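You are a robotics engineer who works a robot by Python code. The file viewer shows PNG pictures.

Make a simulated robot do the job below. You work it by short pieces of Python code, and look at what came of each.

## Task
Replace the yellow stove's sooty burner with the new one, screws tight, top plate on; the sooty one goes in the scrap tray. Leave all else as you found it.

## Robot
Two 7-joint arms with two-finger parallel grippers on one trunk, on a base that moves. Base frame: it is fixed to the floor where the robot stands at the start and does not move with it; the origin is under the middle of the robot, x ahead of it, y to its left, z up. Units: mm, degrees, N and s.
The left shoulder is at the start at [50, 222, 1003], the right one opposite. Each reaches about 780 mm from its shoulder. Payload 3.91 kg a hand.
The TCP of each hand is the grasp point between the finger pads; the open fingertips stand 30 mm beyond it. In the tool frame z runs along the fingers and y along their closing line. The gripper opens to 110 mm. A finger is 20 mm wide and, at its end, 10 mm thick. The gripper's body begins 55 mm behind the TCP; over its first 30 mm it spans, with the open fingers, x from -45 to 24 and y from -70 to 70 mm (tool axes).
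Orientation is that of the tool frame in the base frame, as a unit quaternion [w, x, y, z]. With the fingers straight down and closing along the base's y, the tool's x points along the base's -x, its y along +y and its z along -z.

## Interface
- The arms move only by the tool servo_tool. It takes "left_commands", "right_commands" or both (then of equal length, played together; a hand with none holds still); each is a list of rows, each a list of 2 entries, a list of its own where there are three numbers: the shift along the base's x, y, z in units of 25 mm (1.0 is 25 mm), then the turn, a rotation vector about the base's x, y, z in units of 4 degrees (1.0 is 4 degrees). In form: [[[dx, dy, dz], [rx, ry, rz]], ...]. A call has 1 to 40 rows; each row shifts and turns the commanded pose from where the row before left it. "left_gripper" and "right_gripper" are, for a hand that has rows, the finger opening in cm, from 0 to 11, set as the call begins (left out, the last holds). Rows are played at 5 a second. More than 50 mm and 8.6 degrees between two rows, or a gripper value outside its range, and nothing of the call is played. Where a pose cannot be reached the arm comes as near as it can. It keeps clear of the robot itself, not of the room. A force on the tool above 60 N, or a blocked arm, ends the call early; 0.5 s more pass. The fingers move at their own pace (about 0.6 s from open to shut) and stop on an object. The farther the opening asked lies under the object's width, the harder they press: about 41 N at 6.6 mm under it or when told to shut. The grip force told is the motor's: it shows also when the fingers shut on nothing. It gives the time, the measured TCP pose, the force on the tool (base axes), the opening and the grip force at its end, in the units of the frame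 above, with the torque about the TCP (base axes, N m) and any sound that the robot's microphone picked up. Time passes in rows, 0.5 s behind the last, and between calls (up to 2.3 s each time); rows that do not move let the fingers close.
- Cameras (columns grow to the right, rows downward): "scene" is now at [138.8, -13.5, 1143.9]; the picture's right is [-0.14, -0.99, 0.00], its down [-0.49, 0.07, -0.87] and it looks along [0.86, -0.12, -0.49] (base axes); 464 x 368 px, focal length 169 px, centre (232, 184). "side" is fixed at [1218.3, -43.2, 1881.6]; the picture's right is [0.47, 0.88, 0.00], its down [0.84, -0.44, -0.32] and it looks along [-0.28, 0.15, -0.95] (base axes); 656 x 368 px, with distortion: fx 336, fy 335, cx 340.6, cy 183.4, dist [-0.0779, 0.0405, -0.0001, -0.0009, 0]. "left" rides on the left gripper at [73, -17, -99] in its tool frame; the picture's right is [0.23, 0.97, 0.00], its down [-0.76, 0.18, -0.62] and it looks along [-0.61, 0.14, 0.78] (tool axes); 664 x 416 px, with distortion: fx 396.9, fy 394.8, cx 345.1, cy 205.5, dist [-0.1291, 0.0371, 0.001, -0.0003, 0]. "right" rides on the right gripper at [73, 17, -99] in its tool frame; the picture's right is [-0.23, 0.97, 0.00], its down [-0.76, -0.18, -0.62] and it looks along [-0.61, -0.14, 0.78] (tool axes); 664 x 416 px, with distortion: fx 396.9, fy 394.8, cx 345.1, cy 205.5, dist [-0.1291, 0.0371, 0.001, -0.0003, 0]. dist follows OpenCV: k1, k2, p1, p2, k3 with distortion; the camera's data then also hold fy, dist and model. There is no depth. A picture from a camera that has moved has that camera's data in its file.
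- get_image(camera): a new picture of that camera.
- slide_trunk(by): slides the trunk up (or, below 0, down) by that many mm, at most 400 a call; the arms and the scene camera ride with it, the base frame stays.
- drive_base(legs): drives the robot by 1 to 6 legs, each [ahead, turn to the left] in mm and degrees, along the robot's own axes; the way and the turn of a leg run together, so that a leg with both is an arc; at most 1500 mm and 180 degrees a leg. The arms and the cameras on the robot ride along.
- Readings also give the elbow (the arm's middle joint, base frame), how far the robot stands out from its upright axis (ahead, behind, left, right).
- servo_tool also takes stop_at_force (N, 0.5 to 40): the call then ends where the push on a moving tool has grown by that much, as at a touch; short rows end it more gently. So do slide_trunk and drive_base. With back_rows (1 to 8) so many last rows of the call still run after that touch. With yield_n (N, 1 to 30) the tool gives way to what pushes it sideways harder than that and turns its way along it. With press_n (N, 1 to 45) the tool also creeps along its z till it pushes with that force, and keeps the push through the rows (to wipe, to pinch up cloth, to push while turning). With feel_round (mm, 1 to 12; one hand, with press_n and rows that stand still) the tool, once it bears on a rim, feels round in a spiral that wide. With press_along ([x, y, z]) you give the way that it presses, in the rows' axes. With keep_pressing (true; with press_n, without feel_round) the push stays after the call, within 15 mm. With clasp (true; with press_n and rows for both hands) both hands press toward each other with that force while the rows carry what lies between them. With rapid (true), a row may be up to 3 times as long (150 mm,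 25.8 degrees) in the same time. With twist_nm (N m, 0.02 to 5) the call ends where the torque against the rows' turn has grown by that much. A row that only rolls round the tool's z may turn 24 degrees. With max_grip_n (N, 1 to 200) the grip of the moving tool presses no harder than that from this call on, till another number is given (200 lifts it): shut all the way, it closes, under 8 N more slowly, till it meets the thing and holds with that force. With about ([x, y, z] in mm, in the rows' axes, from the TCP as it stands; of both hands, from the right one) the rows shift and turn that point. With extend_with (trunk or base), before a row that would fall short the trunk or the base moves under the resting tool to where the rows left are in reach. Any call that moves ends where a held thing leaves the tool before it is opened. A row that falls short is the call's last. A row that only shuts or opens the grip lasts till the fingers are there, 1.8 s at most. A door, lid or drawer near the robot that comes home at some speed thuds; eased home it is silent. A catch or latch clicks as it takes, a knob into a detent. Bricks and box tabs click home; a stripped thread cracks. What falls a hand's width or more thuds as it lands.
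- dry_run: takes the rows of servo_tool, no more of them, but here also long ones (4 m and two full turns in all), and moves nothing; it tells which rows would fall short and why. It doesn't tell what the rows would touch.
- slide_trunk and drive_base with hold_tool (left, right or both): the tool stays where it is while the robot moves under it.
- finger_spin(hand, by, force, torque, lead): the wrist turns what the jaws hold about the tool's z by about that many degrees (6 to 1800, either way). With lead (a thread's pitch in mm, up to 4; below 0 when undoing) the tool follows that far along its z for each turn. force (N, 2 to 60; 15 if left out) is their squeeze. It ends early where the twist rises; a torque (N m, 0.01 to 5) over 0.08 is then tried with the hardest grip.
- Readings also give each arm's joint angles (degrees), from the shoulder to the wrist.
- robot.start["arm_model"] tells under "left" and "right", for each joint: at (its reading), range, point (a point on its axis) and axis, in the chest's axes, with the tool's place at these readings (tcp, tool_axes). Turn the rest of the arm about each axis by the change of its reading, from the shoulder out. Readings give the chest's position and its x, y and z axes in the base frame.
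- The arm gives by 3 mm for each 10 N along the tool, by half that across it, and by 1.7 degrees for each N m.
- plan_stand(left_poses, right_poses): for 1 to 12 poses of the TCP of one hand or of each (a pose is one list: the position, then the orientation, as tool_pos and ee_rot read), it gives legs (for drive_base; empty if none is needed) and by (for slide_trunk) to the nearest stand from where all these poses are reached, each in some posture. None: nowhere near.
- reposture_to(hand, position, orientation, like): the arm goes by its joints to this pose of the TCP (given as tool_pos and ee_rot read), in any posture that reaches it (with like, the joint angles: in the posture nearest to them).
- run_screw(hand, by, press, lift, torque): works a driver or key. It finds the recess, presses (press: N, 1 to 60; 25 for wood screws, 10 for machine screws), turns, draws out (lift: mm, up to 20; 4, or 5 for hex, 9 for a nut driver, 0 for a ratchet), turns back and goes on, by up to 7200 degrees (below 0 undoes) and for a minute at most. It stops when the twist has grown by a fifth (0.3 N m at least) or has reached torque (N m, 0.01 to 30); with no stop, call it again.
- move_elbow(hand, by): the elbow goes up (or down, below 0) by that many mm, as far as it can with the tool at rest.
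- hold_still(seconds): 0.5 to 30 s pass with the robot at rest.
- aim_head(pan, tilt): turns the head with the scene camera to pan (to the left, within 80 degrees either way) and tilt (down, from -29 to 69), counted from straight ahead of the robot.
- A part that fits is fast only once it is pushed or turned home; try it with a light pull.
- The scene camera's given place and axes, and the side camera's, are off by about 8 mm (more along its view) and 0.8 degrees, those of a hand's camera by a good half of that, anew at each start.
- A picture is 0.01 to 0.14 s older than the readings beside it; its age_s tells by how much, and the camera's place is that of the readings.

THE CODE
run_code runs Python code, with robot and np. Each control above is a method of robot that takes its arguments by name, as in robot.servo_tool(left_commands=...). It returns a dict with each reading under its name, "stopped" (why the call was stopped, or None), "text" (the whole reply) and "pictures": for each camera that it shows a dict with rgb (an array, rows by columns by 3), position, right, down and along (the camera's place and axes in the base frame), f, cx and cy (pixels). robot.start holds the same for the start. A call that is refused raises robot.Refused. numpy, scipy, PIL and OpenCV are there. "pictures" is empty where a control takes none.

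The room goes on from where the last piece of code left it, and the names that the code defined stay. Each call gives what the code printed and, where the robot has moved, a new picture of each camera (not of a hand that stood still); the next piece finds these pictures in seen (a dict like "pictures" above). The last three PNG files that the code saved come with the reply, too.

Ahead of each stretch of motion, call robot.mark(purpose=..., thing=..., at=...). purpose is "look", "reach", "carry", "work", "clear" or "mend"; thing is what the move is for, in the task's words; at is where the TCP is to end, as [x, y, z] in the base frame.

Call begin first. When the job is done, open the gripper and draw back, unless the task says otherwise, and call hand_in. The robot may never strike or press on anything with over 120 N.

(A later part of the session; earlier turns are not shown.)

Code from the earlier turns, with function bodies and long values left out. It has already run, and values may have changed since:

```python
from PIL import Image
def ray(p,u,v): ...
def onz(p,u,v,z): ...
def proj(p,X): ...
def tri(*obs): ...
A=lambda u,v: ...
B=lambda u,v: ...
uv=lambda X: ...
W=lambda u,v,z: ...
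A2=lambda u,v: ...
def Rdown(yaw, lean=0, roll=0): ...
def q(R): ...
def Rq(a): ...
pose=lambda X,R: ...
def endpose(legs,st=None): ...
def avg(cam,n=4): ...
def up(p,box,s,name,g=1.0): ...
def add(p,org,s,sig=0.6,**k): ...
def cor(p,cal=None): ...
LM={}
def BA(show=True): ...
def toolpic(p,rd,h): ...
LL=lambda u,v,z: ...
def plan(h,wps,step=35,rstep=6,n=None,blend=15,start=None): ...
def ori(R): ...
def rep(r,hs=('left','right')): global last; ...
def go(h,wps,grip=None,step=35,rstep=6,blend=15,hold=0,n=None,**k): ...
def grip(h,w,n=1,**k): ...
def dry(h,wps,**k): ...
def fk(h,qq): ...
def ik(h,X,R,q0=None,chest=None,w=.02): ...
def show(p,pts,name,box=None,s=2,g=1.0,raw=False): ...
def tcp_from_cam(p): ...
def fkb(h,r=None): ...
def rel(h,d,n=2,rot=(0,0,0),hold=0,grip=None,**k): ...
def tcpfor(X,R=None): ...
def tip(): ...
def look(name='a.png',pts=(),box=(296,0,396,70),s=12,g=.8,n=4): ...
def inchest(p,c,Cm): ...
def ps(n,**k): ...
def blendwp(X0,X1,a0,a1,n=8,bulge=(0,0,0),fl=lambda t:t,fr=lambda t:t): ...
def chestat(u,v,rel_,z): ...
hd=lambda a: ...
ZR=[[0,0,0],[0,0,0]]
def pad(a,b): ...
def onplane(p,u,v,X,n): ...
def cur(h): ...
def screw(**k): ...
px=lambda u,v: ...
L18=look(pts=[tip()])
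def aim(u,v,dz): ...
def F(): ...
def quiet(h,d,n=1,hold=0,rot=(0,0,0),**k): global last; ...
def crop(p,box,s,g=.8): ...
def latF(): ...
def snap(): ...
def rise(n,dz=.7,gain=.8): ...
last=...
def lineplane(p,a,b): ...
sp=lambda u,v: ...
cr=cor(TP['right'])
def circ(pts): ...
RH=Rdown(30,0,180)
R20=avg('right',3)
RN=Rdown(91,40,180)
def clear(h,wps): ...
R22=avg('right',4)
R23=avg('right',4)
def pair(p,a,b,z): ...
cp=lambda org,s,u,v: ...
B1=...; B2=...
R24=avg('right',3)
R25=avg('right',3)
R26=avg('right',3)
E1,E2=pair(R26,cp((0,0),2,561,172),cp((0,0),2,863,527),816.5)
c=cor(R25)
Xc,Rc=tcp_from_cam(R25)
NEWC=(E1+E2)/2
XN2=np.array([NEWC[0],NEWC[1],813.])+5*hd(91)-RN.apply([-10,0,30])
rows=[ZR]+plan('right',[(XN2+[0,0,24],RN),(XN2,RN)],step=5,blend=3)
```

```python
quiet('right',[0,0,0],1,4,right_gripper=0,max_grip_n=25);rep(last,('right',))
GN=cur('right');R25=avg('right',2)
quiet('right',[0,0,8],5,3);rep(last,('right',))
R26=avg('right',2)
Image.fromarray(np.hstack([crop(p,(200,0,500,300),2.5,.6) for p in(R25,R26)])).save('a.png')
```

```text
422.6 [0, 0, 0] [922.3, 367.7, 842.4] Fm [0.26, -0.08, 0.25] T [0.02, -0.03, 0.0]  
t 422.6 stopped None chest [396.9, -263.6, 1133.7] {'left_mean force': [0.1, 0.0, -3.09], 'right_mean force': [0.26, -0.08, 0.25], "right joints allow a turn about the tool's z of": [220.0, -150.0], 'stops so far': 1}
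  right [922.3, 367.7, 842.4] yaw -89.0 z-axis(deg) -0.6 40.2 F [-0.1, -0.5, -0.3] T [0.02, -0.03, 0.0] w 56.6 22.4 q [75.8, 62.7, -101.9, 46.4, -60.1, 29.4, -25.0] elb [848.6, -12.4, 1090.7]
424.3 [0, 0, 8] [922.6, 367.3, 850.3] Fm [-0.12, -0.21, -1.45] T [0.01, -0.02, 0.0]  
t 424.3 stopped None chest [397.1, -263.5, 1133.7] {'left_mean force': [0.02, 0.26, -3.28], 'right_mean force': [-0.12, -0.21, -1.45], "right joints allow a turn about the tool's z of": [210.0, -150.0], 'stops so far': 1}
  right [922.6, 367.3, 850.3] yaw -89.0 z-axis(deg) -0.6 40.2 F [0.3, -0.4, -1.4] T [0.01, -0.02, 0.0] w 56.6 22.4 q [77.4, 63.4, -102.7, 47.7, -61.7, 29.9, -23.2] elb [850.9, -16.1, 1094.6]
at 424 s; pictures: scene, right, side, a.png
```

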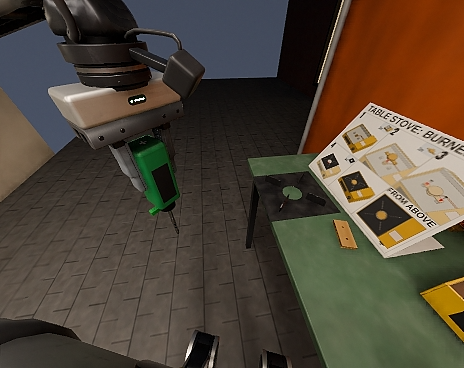

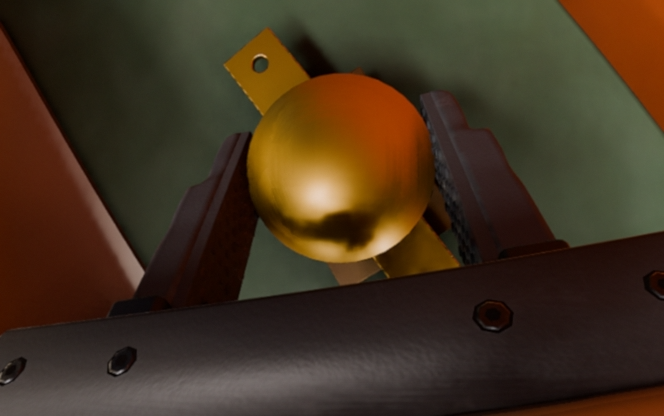

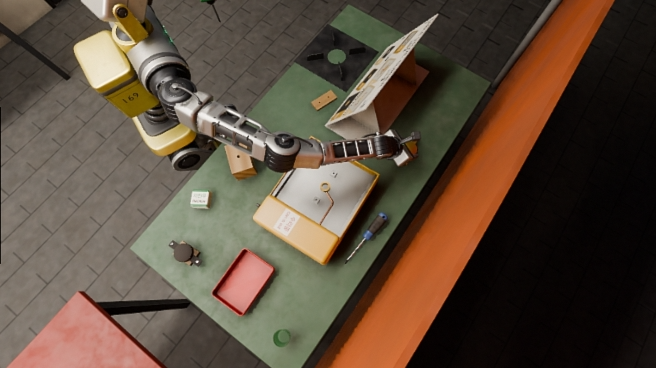

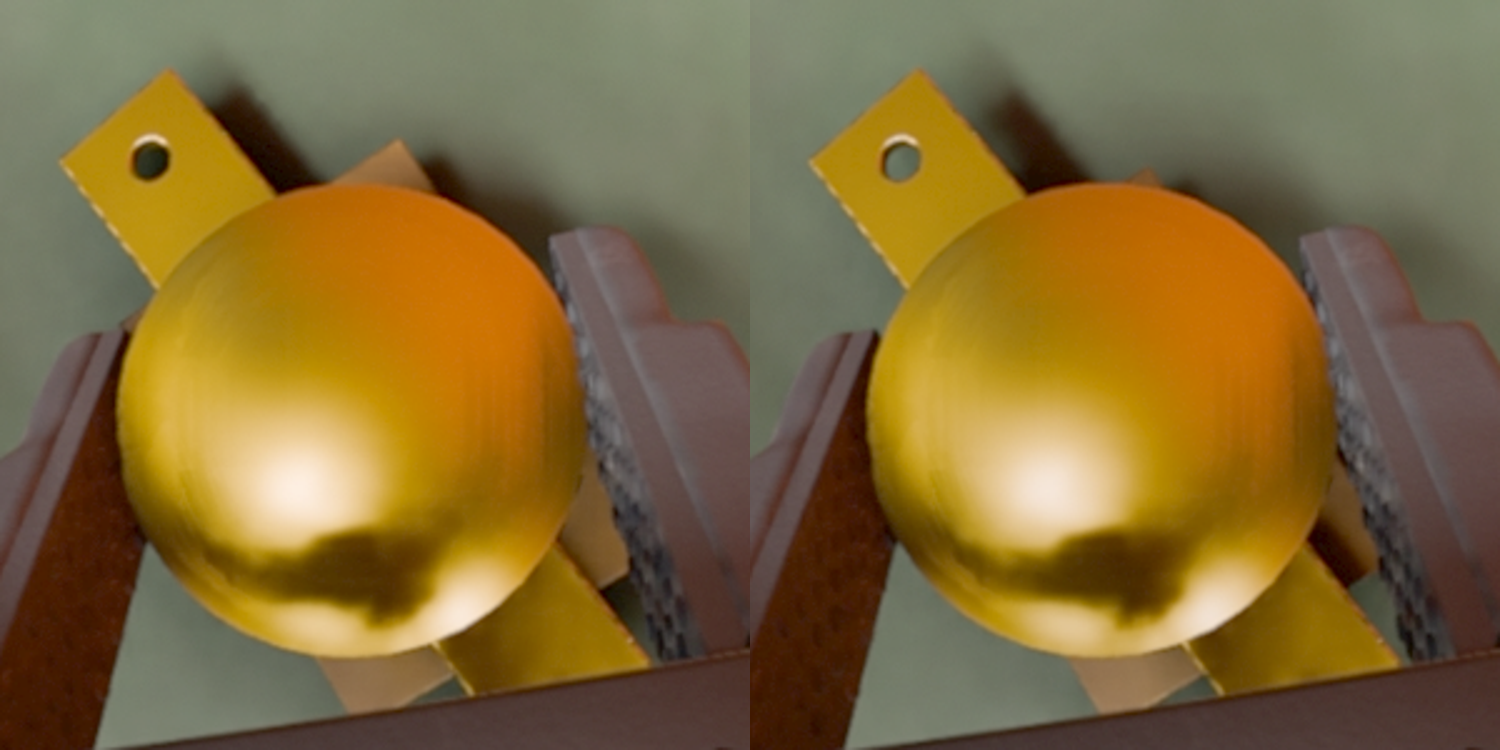

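```python
robot.mark(purpose="carry",thing="new burner",at=[914,58,886])
X,R=cur('right')
go('right',[(X+[0,0,30],RN)],step=6)
Ra=avg('right',1)
dif=np.abs(Ra['rgb'][50:80,245:275,0].astype(float)-R26['rgb'][50:80,245:275,0]).mean();print(dif)
if not last['stopped'] and last['right_gripper_width']>56:
    go('right',[(X+[0,-12,100],RN),(W(968,-235,955),RN),(np.array([914,58,945.]),RN),(np.array([914,58,925.]),RN)],step=22,blend=15)
    print(cur('right')[0])
R27=avg('right',4);show(R27,[B1,B2],'a.png',(180,0,500,300),4,.7)
```

```text
t 426.0 stopped None chest [397.0, -263.5, 1133.7] {"right joints allow a turn about the tool's z of": [200.0, -150.0], 'stops so far': 1}
  right [923.0, 366.8, 880.6] yaw -89.0 z-axis(deg) -0.5 39.7 F [0.1, 0.1, -1.5] T [-0.03, 0.0, 0.03] w 56.6 22.8 q [82.9, 65.4, -104.4, 51.0, -66.8, 33.3, -18.4] elb [856.6, -23.6, 1112.9]
7.336666666666667
t 430.7 stopped None chest [397.0, -263.7, 1133.9] {"right joints allow a turn about the tool's z of": [180.0, -160.0], 'stops so far': 1}
  right [912.9, 55.7, 923.9] yaw -88.9 z-axis(deg) -0.9 40.0 F [-0.8, 0.7, -1.3] T [-0.05, 0.03, 0.0] w 56.6 23.0 q [97.7, 132.5, -105.6, 118.4, -92.2, 44.4, -10.8] elb [862.3, -346.2, 1104.3]
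[912.9  56.4 924.2]
at 431 s; pictures: scene, right, side, a.png
```

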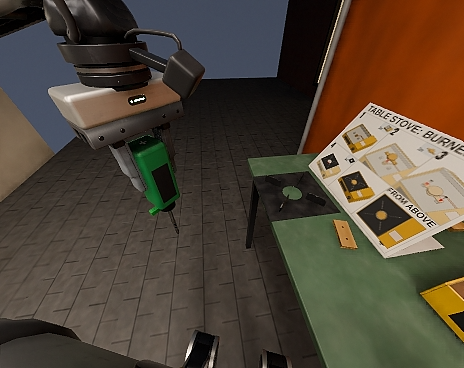

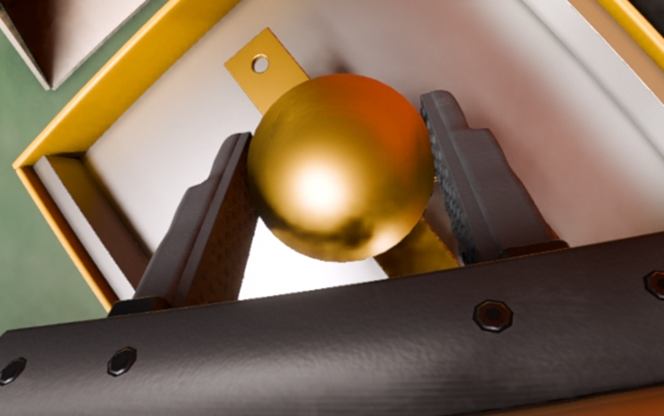

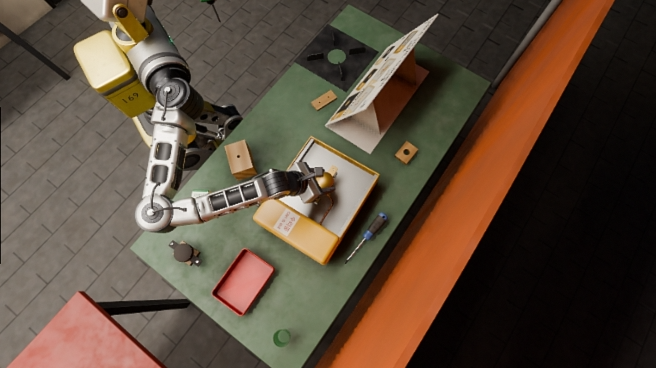

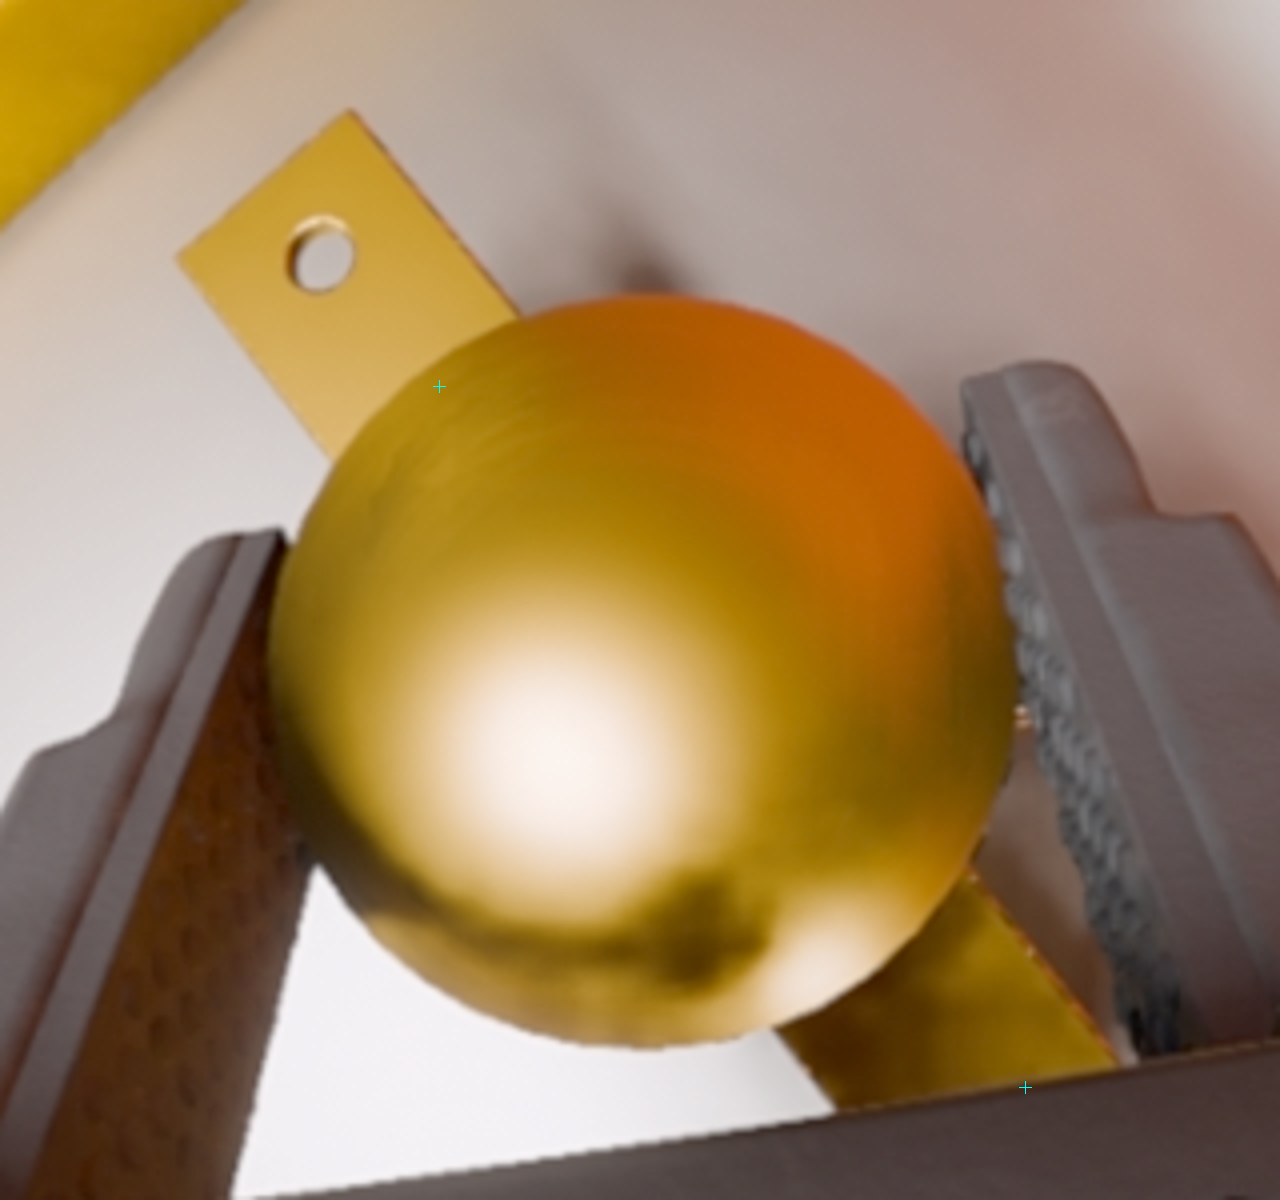

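```python
c=cor(R27);Xc,Rc=tcp_from_cam(R27);o4=(180,0)
for dz in(-9,-11):
    z=Xc[2]+dz
    cc=circ([onz(c,*cp(o4,4,u,v),z) for u,v in((267,660),(650,293),(1019,660),(650,1050),(332,456),(522,317),(775,1027),(972,870))])
    h=onz(c,*cp(o4,4,321,254),z-16)
    e=[onz(c,*cp(o4,4,u,v),z-16) for u,v in((175,260),(838,1112),(352,107),(1122,1066))]
    print(dz,cc,h,np.linalg.norm(h[:2]-cc[:2]),np.degrees(np.arctan2(*(h[:2]-cc[:2])[::-1])),[np.degrees(np.arctan2(*(e[i]-e[i+1])[1::-1])) for i in(0,2)],np.linalg.norm(e[0]-e[2]))
print(Xc,onz(c,12,163,874.8),LM['sFL'])
up(R27,(0,130,70,200),10,'a.png');up(R22,(0,100,140,240),5,'b.png')
```

```text
-9 [912.1  64.5  29.4] [888.  109.5 899.6] 51.07312721305621 118.13890795242382 [np.float64(118.60391237236428), np.float64(118.43609162048732)] 21.64569960596305
-11 [911.8  64.7  29.9] [887.4 110.4 897.6] 51.78552975430616 118.1216648944857 [np.float64(118.60391237236423), np.float64(118.43609162048735)] 21.96581293978842
[912.8  57.  924.6] [741.1 103.8 874.8] [742.1 101.9 874.6]
at 431 s; pictures: a.png, b.png
```

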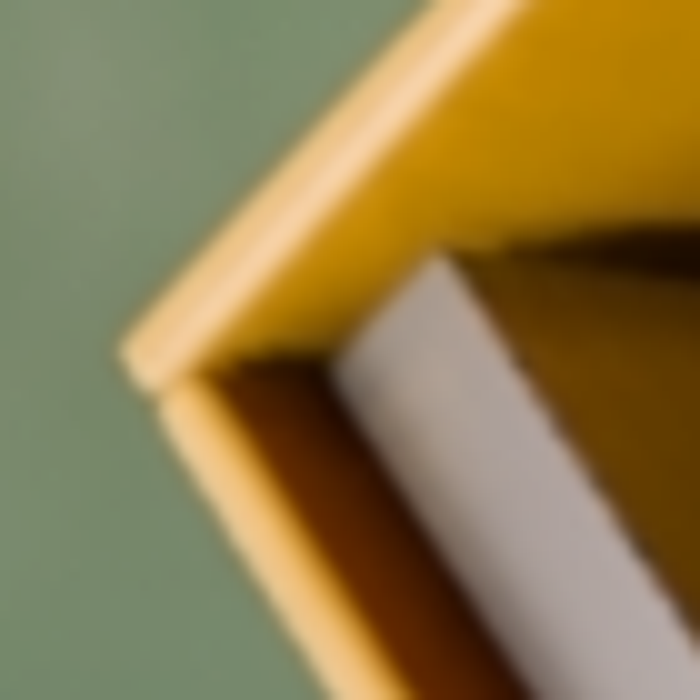

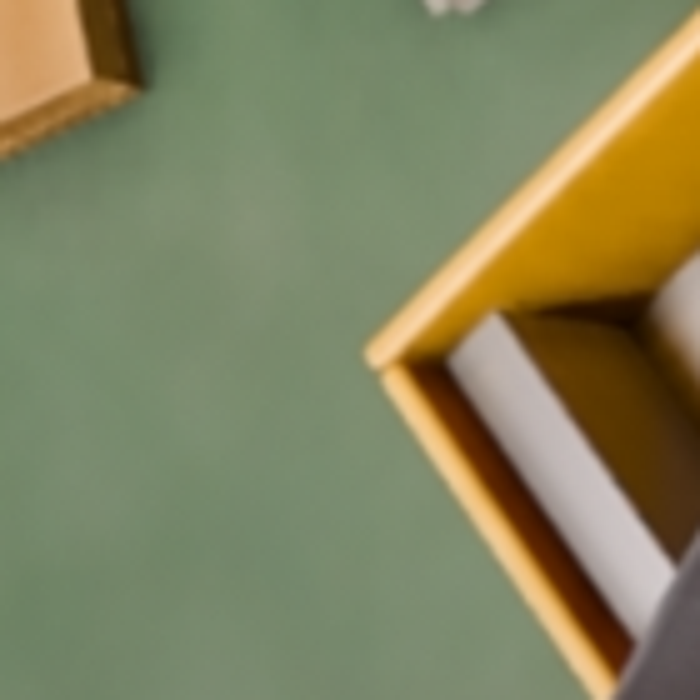

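```python
k22=onz(cor(R22),*cp((0,100),5,361,354),874.8);k27=onz(c,*cp((0,130),10,116,350),874.8);print(k22,k27)
d=(B1+B2)/2+(k27-k22)*.6-[911.9,64.6,0];d[0]+=.24;print(d)
rows=[[[d[0]/75,d[1]/75,-5/25],[0,0,.6/4]]]*3+[[[0,0,-2.5/25],[0,0,0]]]*11
rep(robot.servo_tool(right_commands=rows,stop_at_force=4),('right',))
print(cur('right')[0])
R28=avg('right',4);show(R28,[B1,B2],'a.png',(180,0,500,300),4,.7)
```

```text
[740.5 102.1 874.8] [740.4 103.1 874.8]
[  1.6  -0.4 859. ]
t 434.0 stopped stopped in row 14 (right hand): the force on the tool changed by as much as was asked; the commanded pose now lies on the row's line, as far along as the tool got chest [396.7, -262.3, 1133.7] {"right joints allow a turn about the tool's z of": [190.0, -150.0], 'stops so far': 1, 'stopped in row 14 (right hand)': "the force on the tool changed by as much as was asked; the commanded pose now lies on the row's line, as far along as the tool got"}
  right [912.9, 57.6, 886.9] yaw -87.4 z-axis(deg) -1.9 39.8 F [-0.2, -0.5, -0.5] T [0.04, 0.04, 0.02] w 56.6 22.8 q [99.6, 131.1, -113.5, 115.2, -92.7, 39.1, -15.1] elb [865.6, -344.4, 1095.2]
[912.8  57.  886.9]
at 434 s; pictures: scene, right, side, a.png
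```

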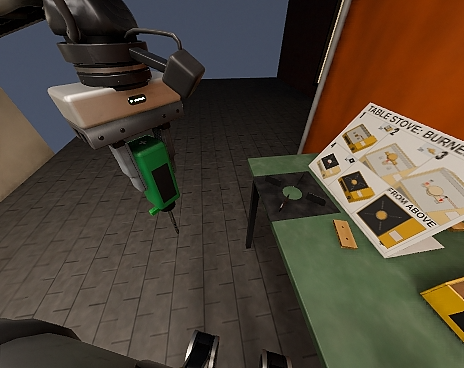

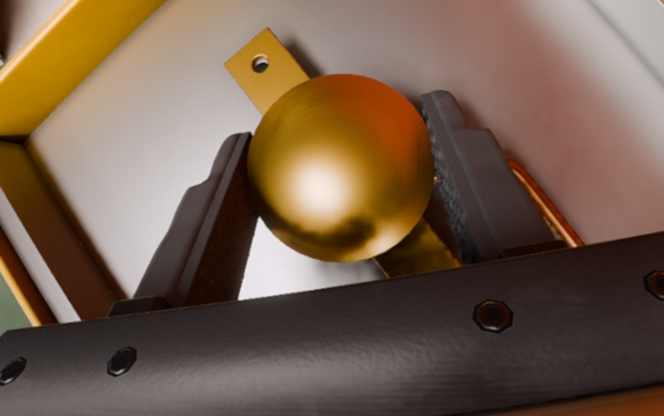

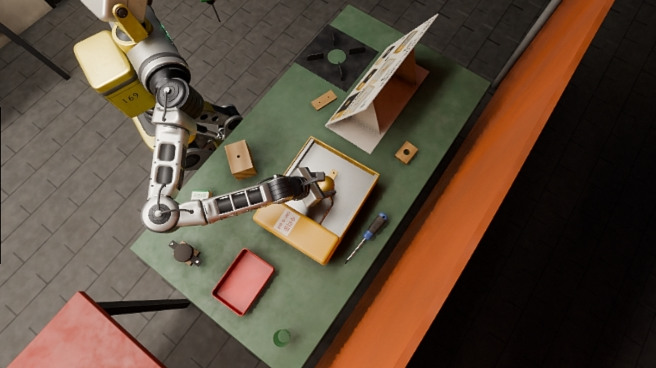

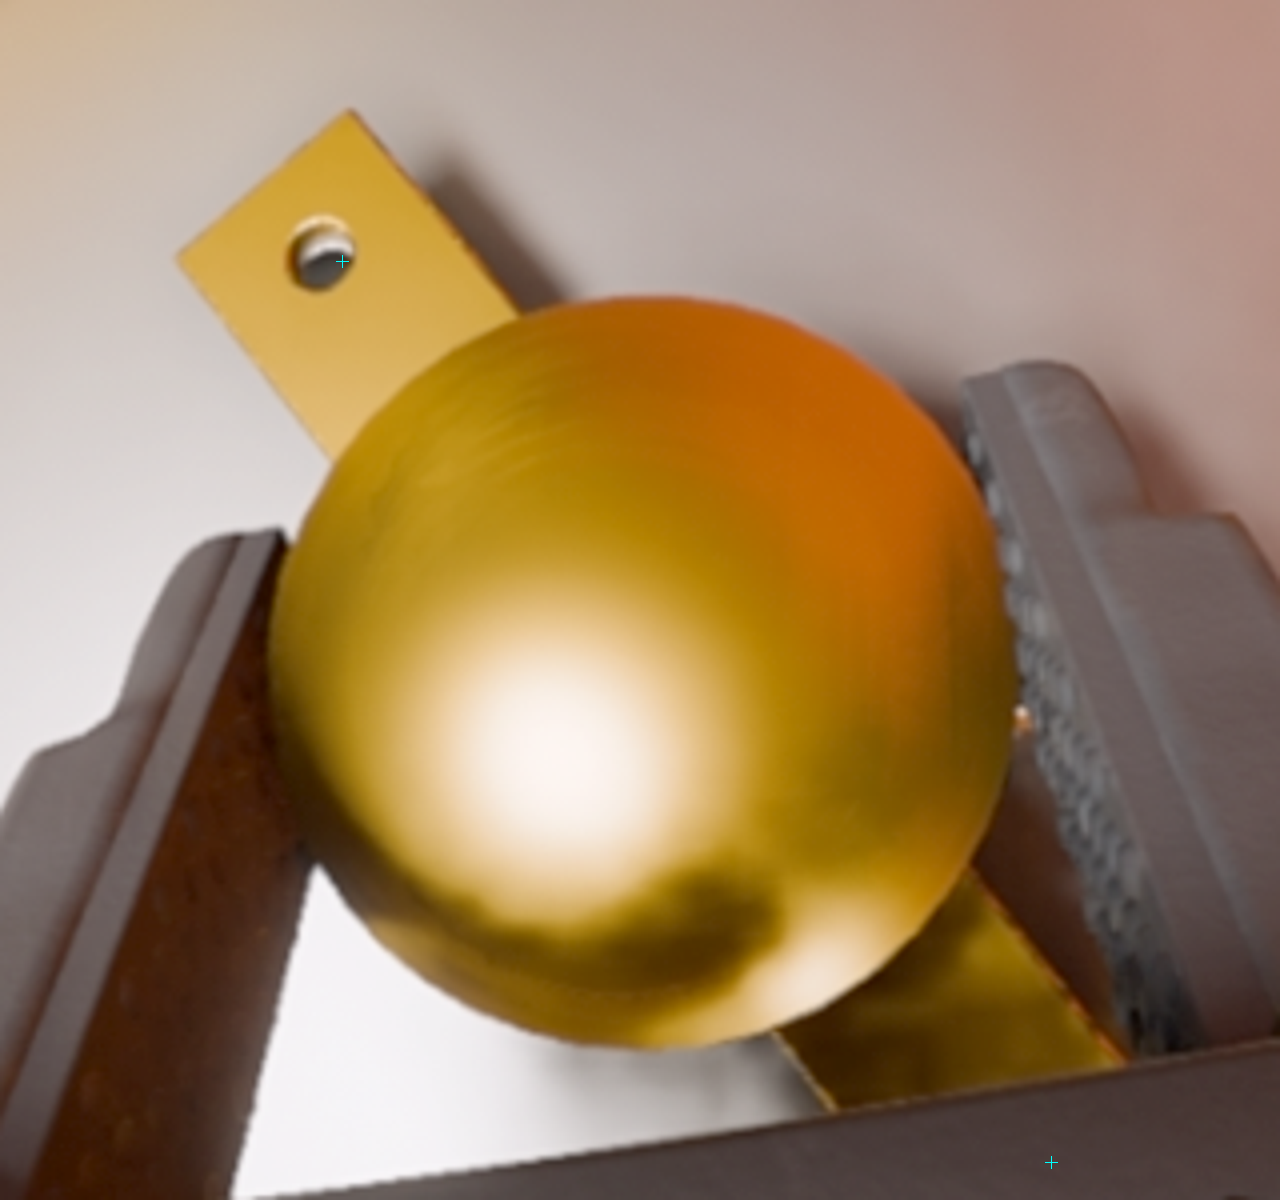

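```python
Image.fromarray(np.hstack([crop(p,(242,45,280,83),18,.8) for p in(R27,R28)])).save('a.png')
c=cor(R28);print([onz(c,*x,859) for x in((260.3,64.5),(261.3,64.5),(260.3,65.5))])
e=[onz(c,*cp(o4,4,u,v),861) for u,v in((175,260),(836,1112),(352,107),(1127,1064))];print([np.degrees(np.arctan2(*(e[i]-e[i+1])[1::-1])) for i in(0,2)])
```

```text
[array([885.5, 108.9, 859. ]), array([885.9, 108.8, 859. ]), array([885.5, 108.5, 859. ])]
[np.float64(120.20538072902893), np.float64(120.33941688190912)]
at 434 s; pictures: a.png
```

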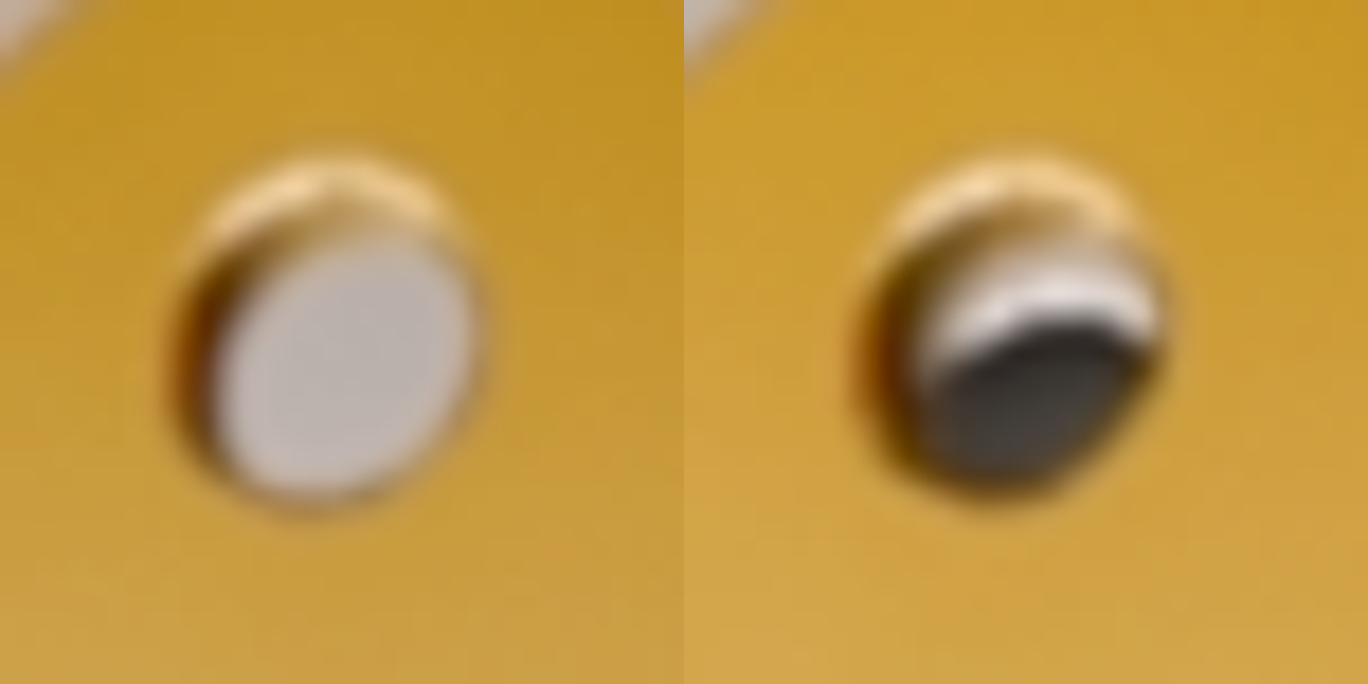

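```python
quiet('right',[.4,-1.1,-.5],2,2)
R29=avg('right',3)
Image.fromarray(np.hstack([crop(p,(242,45,280,83),18,.8) for p in(R28,R29)])).save('a.png')
```

```text
434.8 [0.4, -1.1, -0.5] [914.6, 57.2, 886.8] Fm [-2.05, -0.35, -0.46] T [-0.01, 0.08, 0.02]
at 435 s; pictures: scene, side, a.png
```

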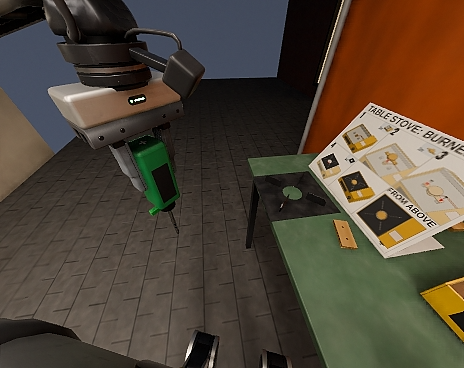

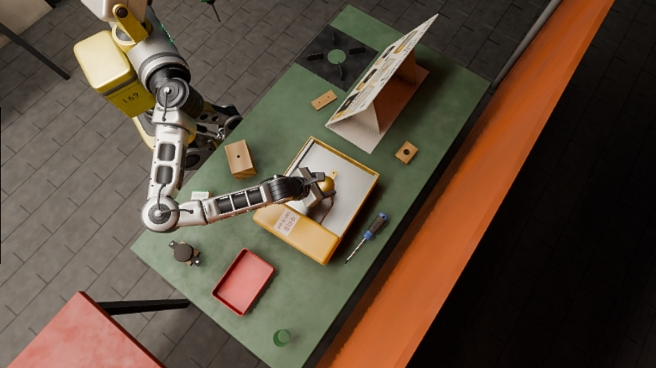

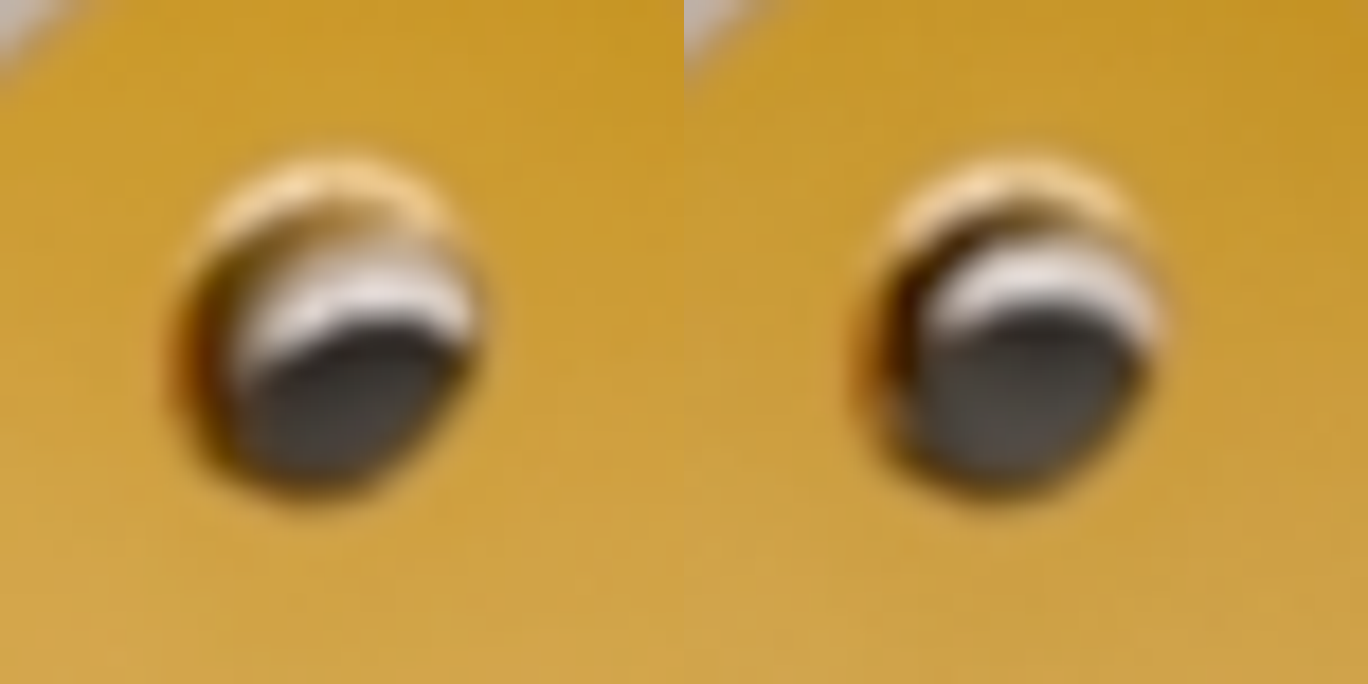

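```python
robot.mark(purpose="clear",thing="new burner",at=[916,45,955])
X,R=cur('right')
rows=[[[-.3/25,0,0],[0,0,0]],ZR]+plan('right',[(X+[0,0,30],None),(np.array([916,42,955.]),Rdown(92,34,180))],step=15,blend=5)
rep(robot.servo_tool(right_commands=rows,right_gripper=8),('right',))
R30=avg('right',4);show(R30,[B1,B2],'a.png',(240,0,480,280),4,.7)
def holes(p,pts,s=18,w=19,g=.8):
    out=[]
    for X in pts:
        u,v=np.round(proj(cor(p),X)).astype(int);out.append(crop(p,(u-w,v-w,u+w,v+w),s,g));print('org',u-w,v-w)
    return np.hstack(out)
Image.fromarray(holes(R30,[B1,B2])).save('b.png')
```

```text
t 437.3 stopped None chest [396.7, -262.3, 1133.7] {"right joints allow a turn about the tool's z of": [180.0, -160.0], 'stops so far': 1}
  right [915.5, 39.9, 954.3] yaw -87.7 z-axis(deg) -1.0 34.5 F [-0.2, 0.0, 0.1] T [-0.03, 0.01, 0.0] w 79.8 0.1 q [94.3, 132.8, -96.0, 119.1, -87.7, 54.9, -11.7] elb [862.7, -348.3, 1120.5]
org 271 42
org 396 196
at 437 s; pictures: scene, right, side, a.png, b.png
```

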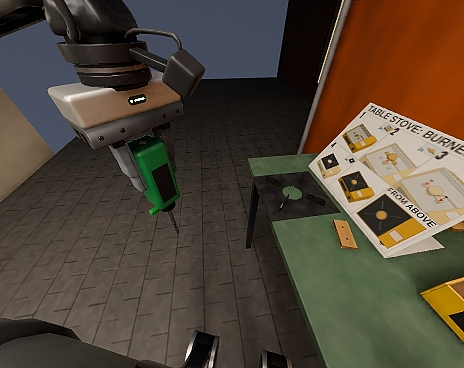

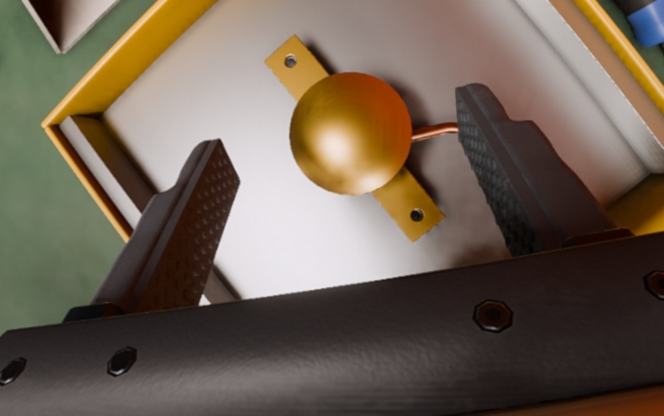

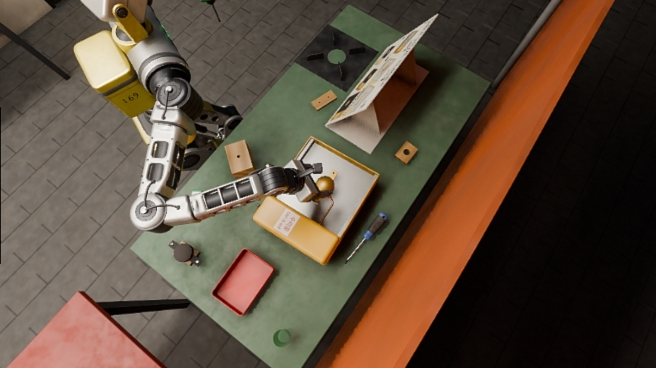

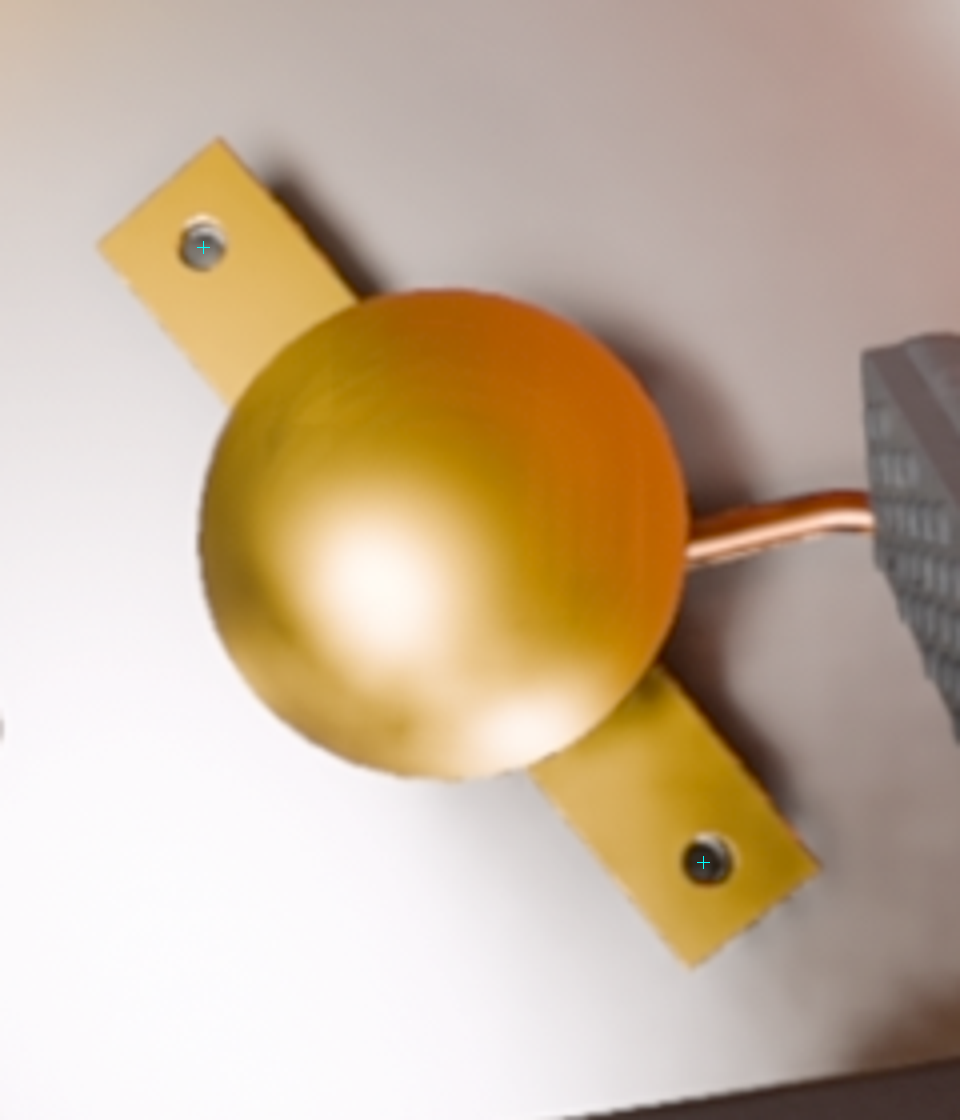

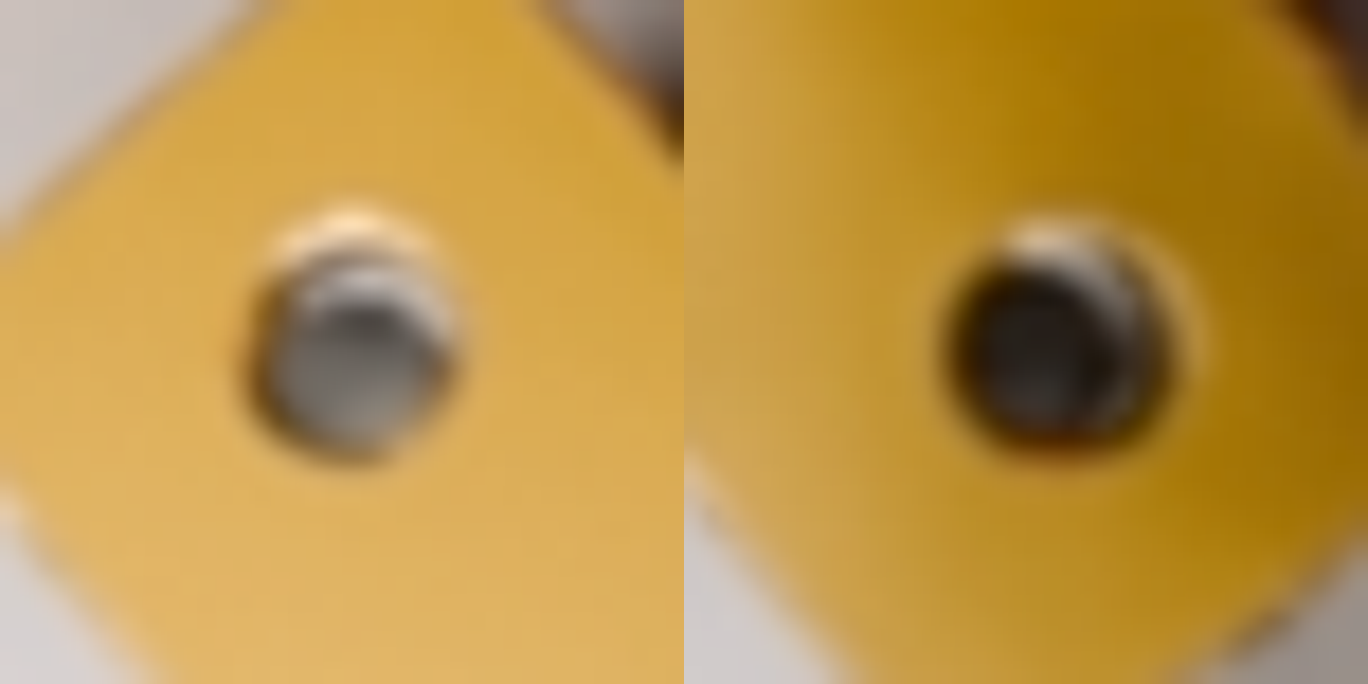

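```python
O1,O2=pair(R20,(366.5,89),(371.5,241.5),820)
robot.mark(purpose="reach",thing="first burner screw",at=list(map(float,O1+[0,0,28])))
r=robot.drive_base(legs=[[0,-53],[55,0]]);rep(r);print(r['robot x, y, heading'],uv([*r['robot x, y, heading'][:2],0]))
```

```text
820 [ 932.9 -401.   820. ] [ 842.2 -453.4  820. ] mid [ 887.5 -427.2  820. ] len 104.71 dir 30.01
t 440.9 stopped None chest [438.5, -224.0, 1134.0] {'stops so far': 1}
  left [538.0, 95.5, 1113.2] yaw -253.2 z-axis(deg) 0.0 -0.0 F [-0.5, -0.2, -3.2] T [-0.01, 0.03, -0.02] w 42.1 41.3 q [117.3, 51.7, -80.9, 126.9, -57.5, 103.0, -34.8] elb [309.5, 254.9, 1226.1]
  right [989.1, -468.8, 954.2] yaw -142.3 z-axis(deg) 26.6 19.8 F [0.5, 0.9, -0.4] T [0.05, 0.02, -0.05] w 79.8 0.1 q [93.9, 132.7, -95.9, 119.3, -88.1, 54.8, -10.9] elb [640.1, -658.5, 1119.6]
[440.7, -226.1, 42.0] [ 290.  -401.5    0. ]
at 441 s; pictures: scene, right, left, side
```

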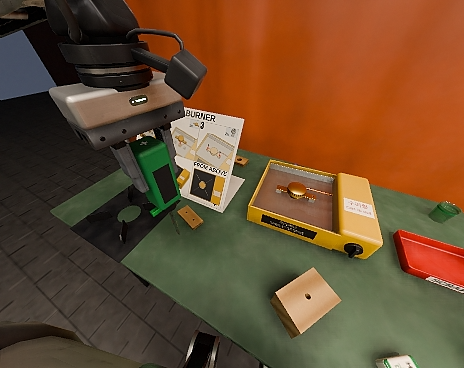

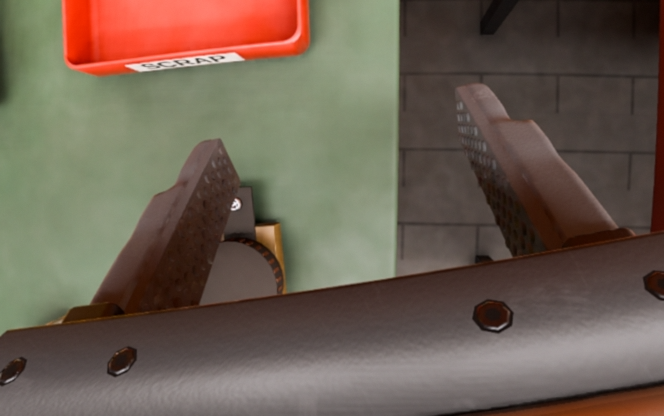

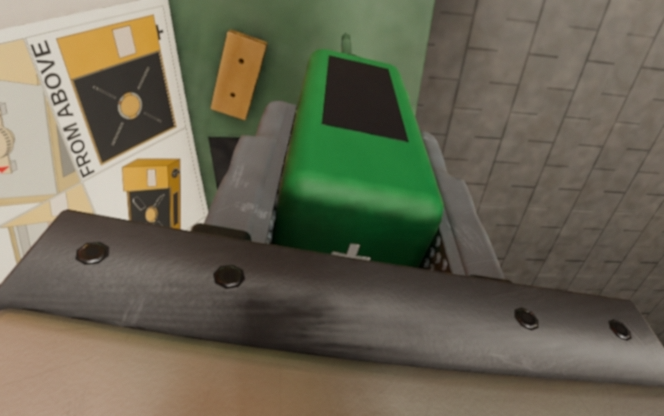

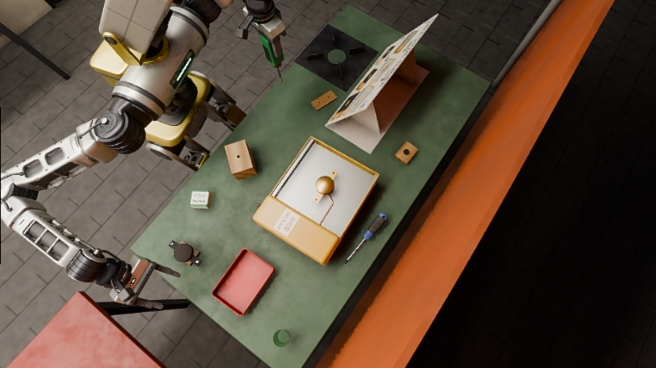

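```python
X1=np.array([O1[0],O1[1],855.])
go('right',[(X1+[0,0,45],RH),(X1,RH)],grip=1.6,step=22,rstep=6,blend=8)
X,R=cur('right');print(X,ori(R))
def rlook(name='a.png',pts=(),box=(270,70,430,230),s=7,g=.6,n=3):
    p=avg('right',n);t=dict(cr);t['rgb']=p['rgb'];show(t,pts,name,box,s,g,raw=True);return p
R31=rlook(pts=[[0,0,30],[0,0,X[2]-821],[10,8,30],[10,-8,30],[-10,8,30],[-10,-8,30]])
```

```text
t 443.3 stopped None chest [438.2, -224.8, 1131.7] {"right joints allow a turn about the tool's z of": [140.0, -200.0], 'stops so far': 1}
  right [933.3, -403.2, 853.9] yaw -149.9 z-axis(deg) 0.0 0.0 F [-0.6, 0.0, -0.4] T [0.03, 0.0, -0.01] w 15.7 0.1 q [75.4, 107.0, -97.2, 120.8, -97.5, 69.7, 26.9] elb [767.7, -621.3, 1145.4]
[ 932.6 -402.9  853.7] yaw -150.0 z-axis(deg) -0.0 -0.2
at 443 s; pictures: scene, right, side, a.png
```

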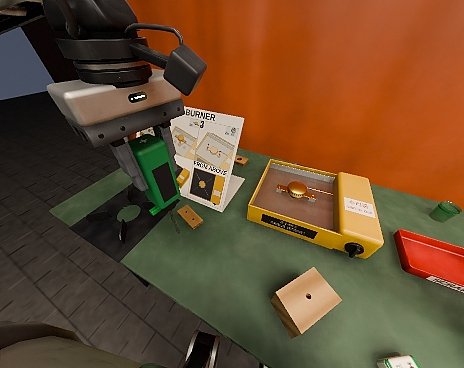

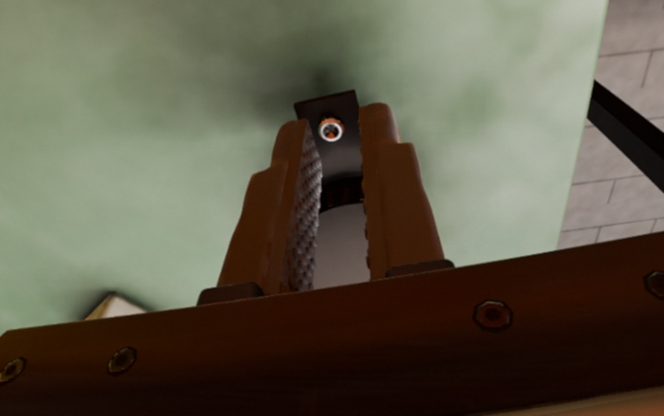

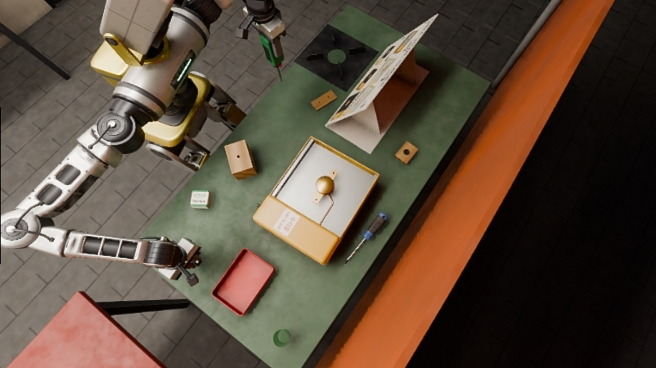

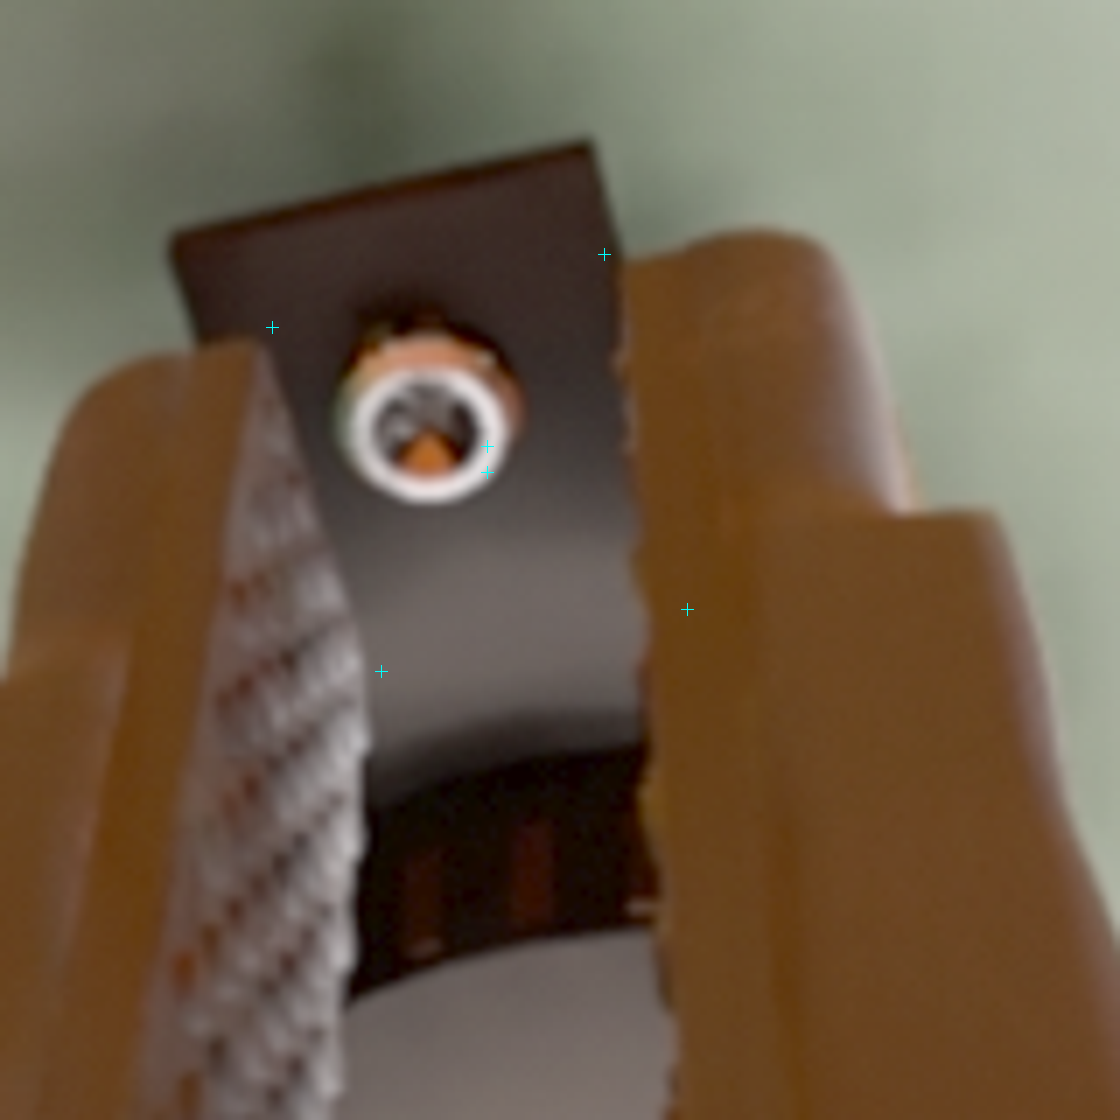

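```python
rp=lambda u,v:cp((270,70),7,u,v)
for z in(35,37,39): print(z,np.linalg.norm(onz(cr,*rp(168,258),z)-onz(cr,*rp(598,167),z)),onz(cr,*rp(428,432),z-3))
h=onz(cr,*rp(428,432),34);d=R.apply([h[0],h[1],0])
strip=[]
def rsnap(box=(285,80,385,180),s=3): strip.append(crop(avg('right',1),box,s,.6))
quiet('right',[d[0],d[1],-3.5],3,3);rsnap()
for i in range(4):
    if last['right_mean force'][2]>.7: break
    quiet('right',[0,0,-1],1,3);rsnap()
Image.fromarray(np.hstack(strip)).save('b.png')
R32=rlook(pts=[[0,0,30],[0,0,27]])
```

```text
35 21.224731093122667 [ 1.8 -2.6 32. ]
37 21.564884455765135 [ 0.8 -2.9 34. ]
39 21.905037818407607 [-0.2 -3.2 36. ]
444.6 [-0.74, 2.89, -3.5] [932.6, -398.6, 851.6] Fm [0.05, 0.14, -0.2] T [0.03, -0.01, -0.01]  
445.5 [0, 0, -1] [932.7, -399.5, 849.8] Fm [-0.19, 0.15, -0.03] T [0.01, 0.03, 0.06]  
446.4 [0, 0, -1] [931.6, -398.7, 848.9] Fm [0.03, -0.02, 0.49] T [0.0, -0.01, 0.0]  
447.3 [0, 0, -1] [931.6, -398.7, 848.8] Fm [-0.11, -0.19, 2.56] T [0.0, 0.03, 0.01]
at 447 s; pictures: scene, right, side, b.png, a.png
```

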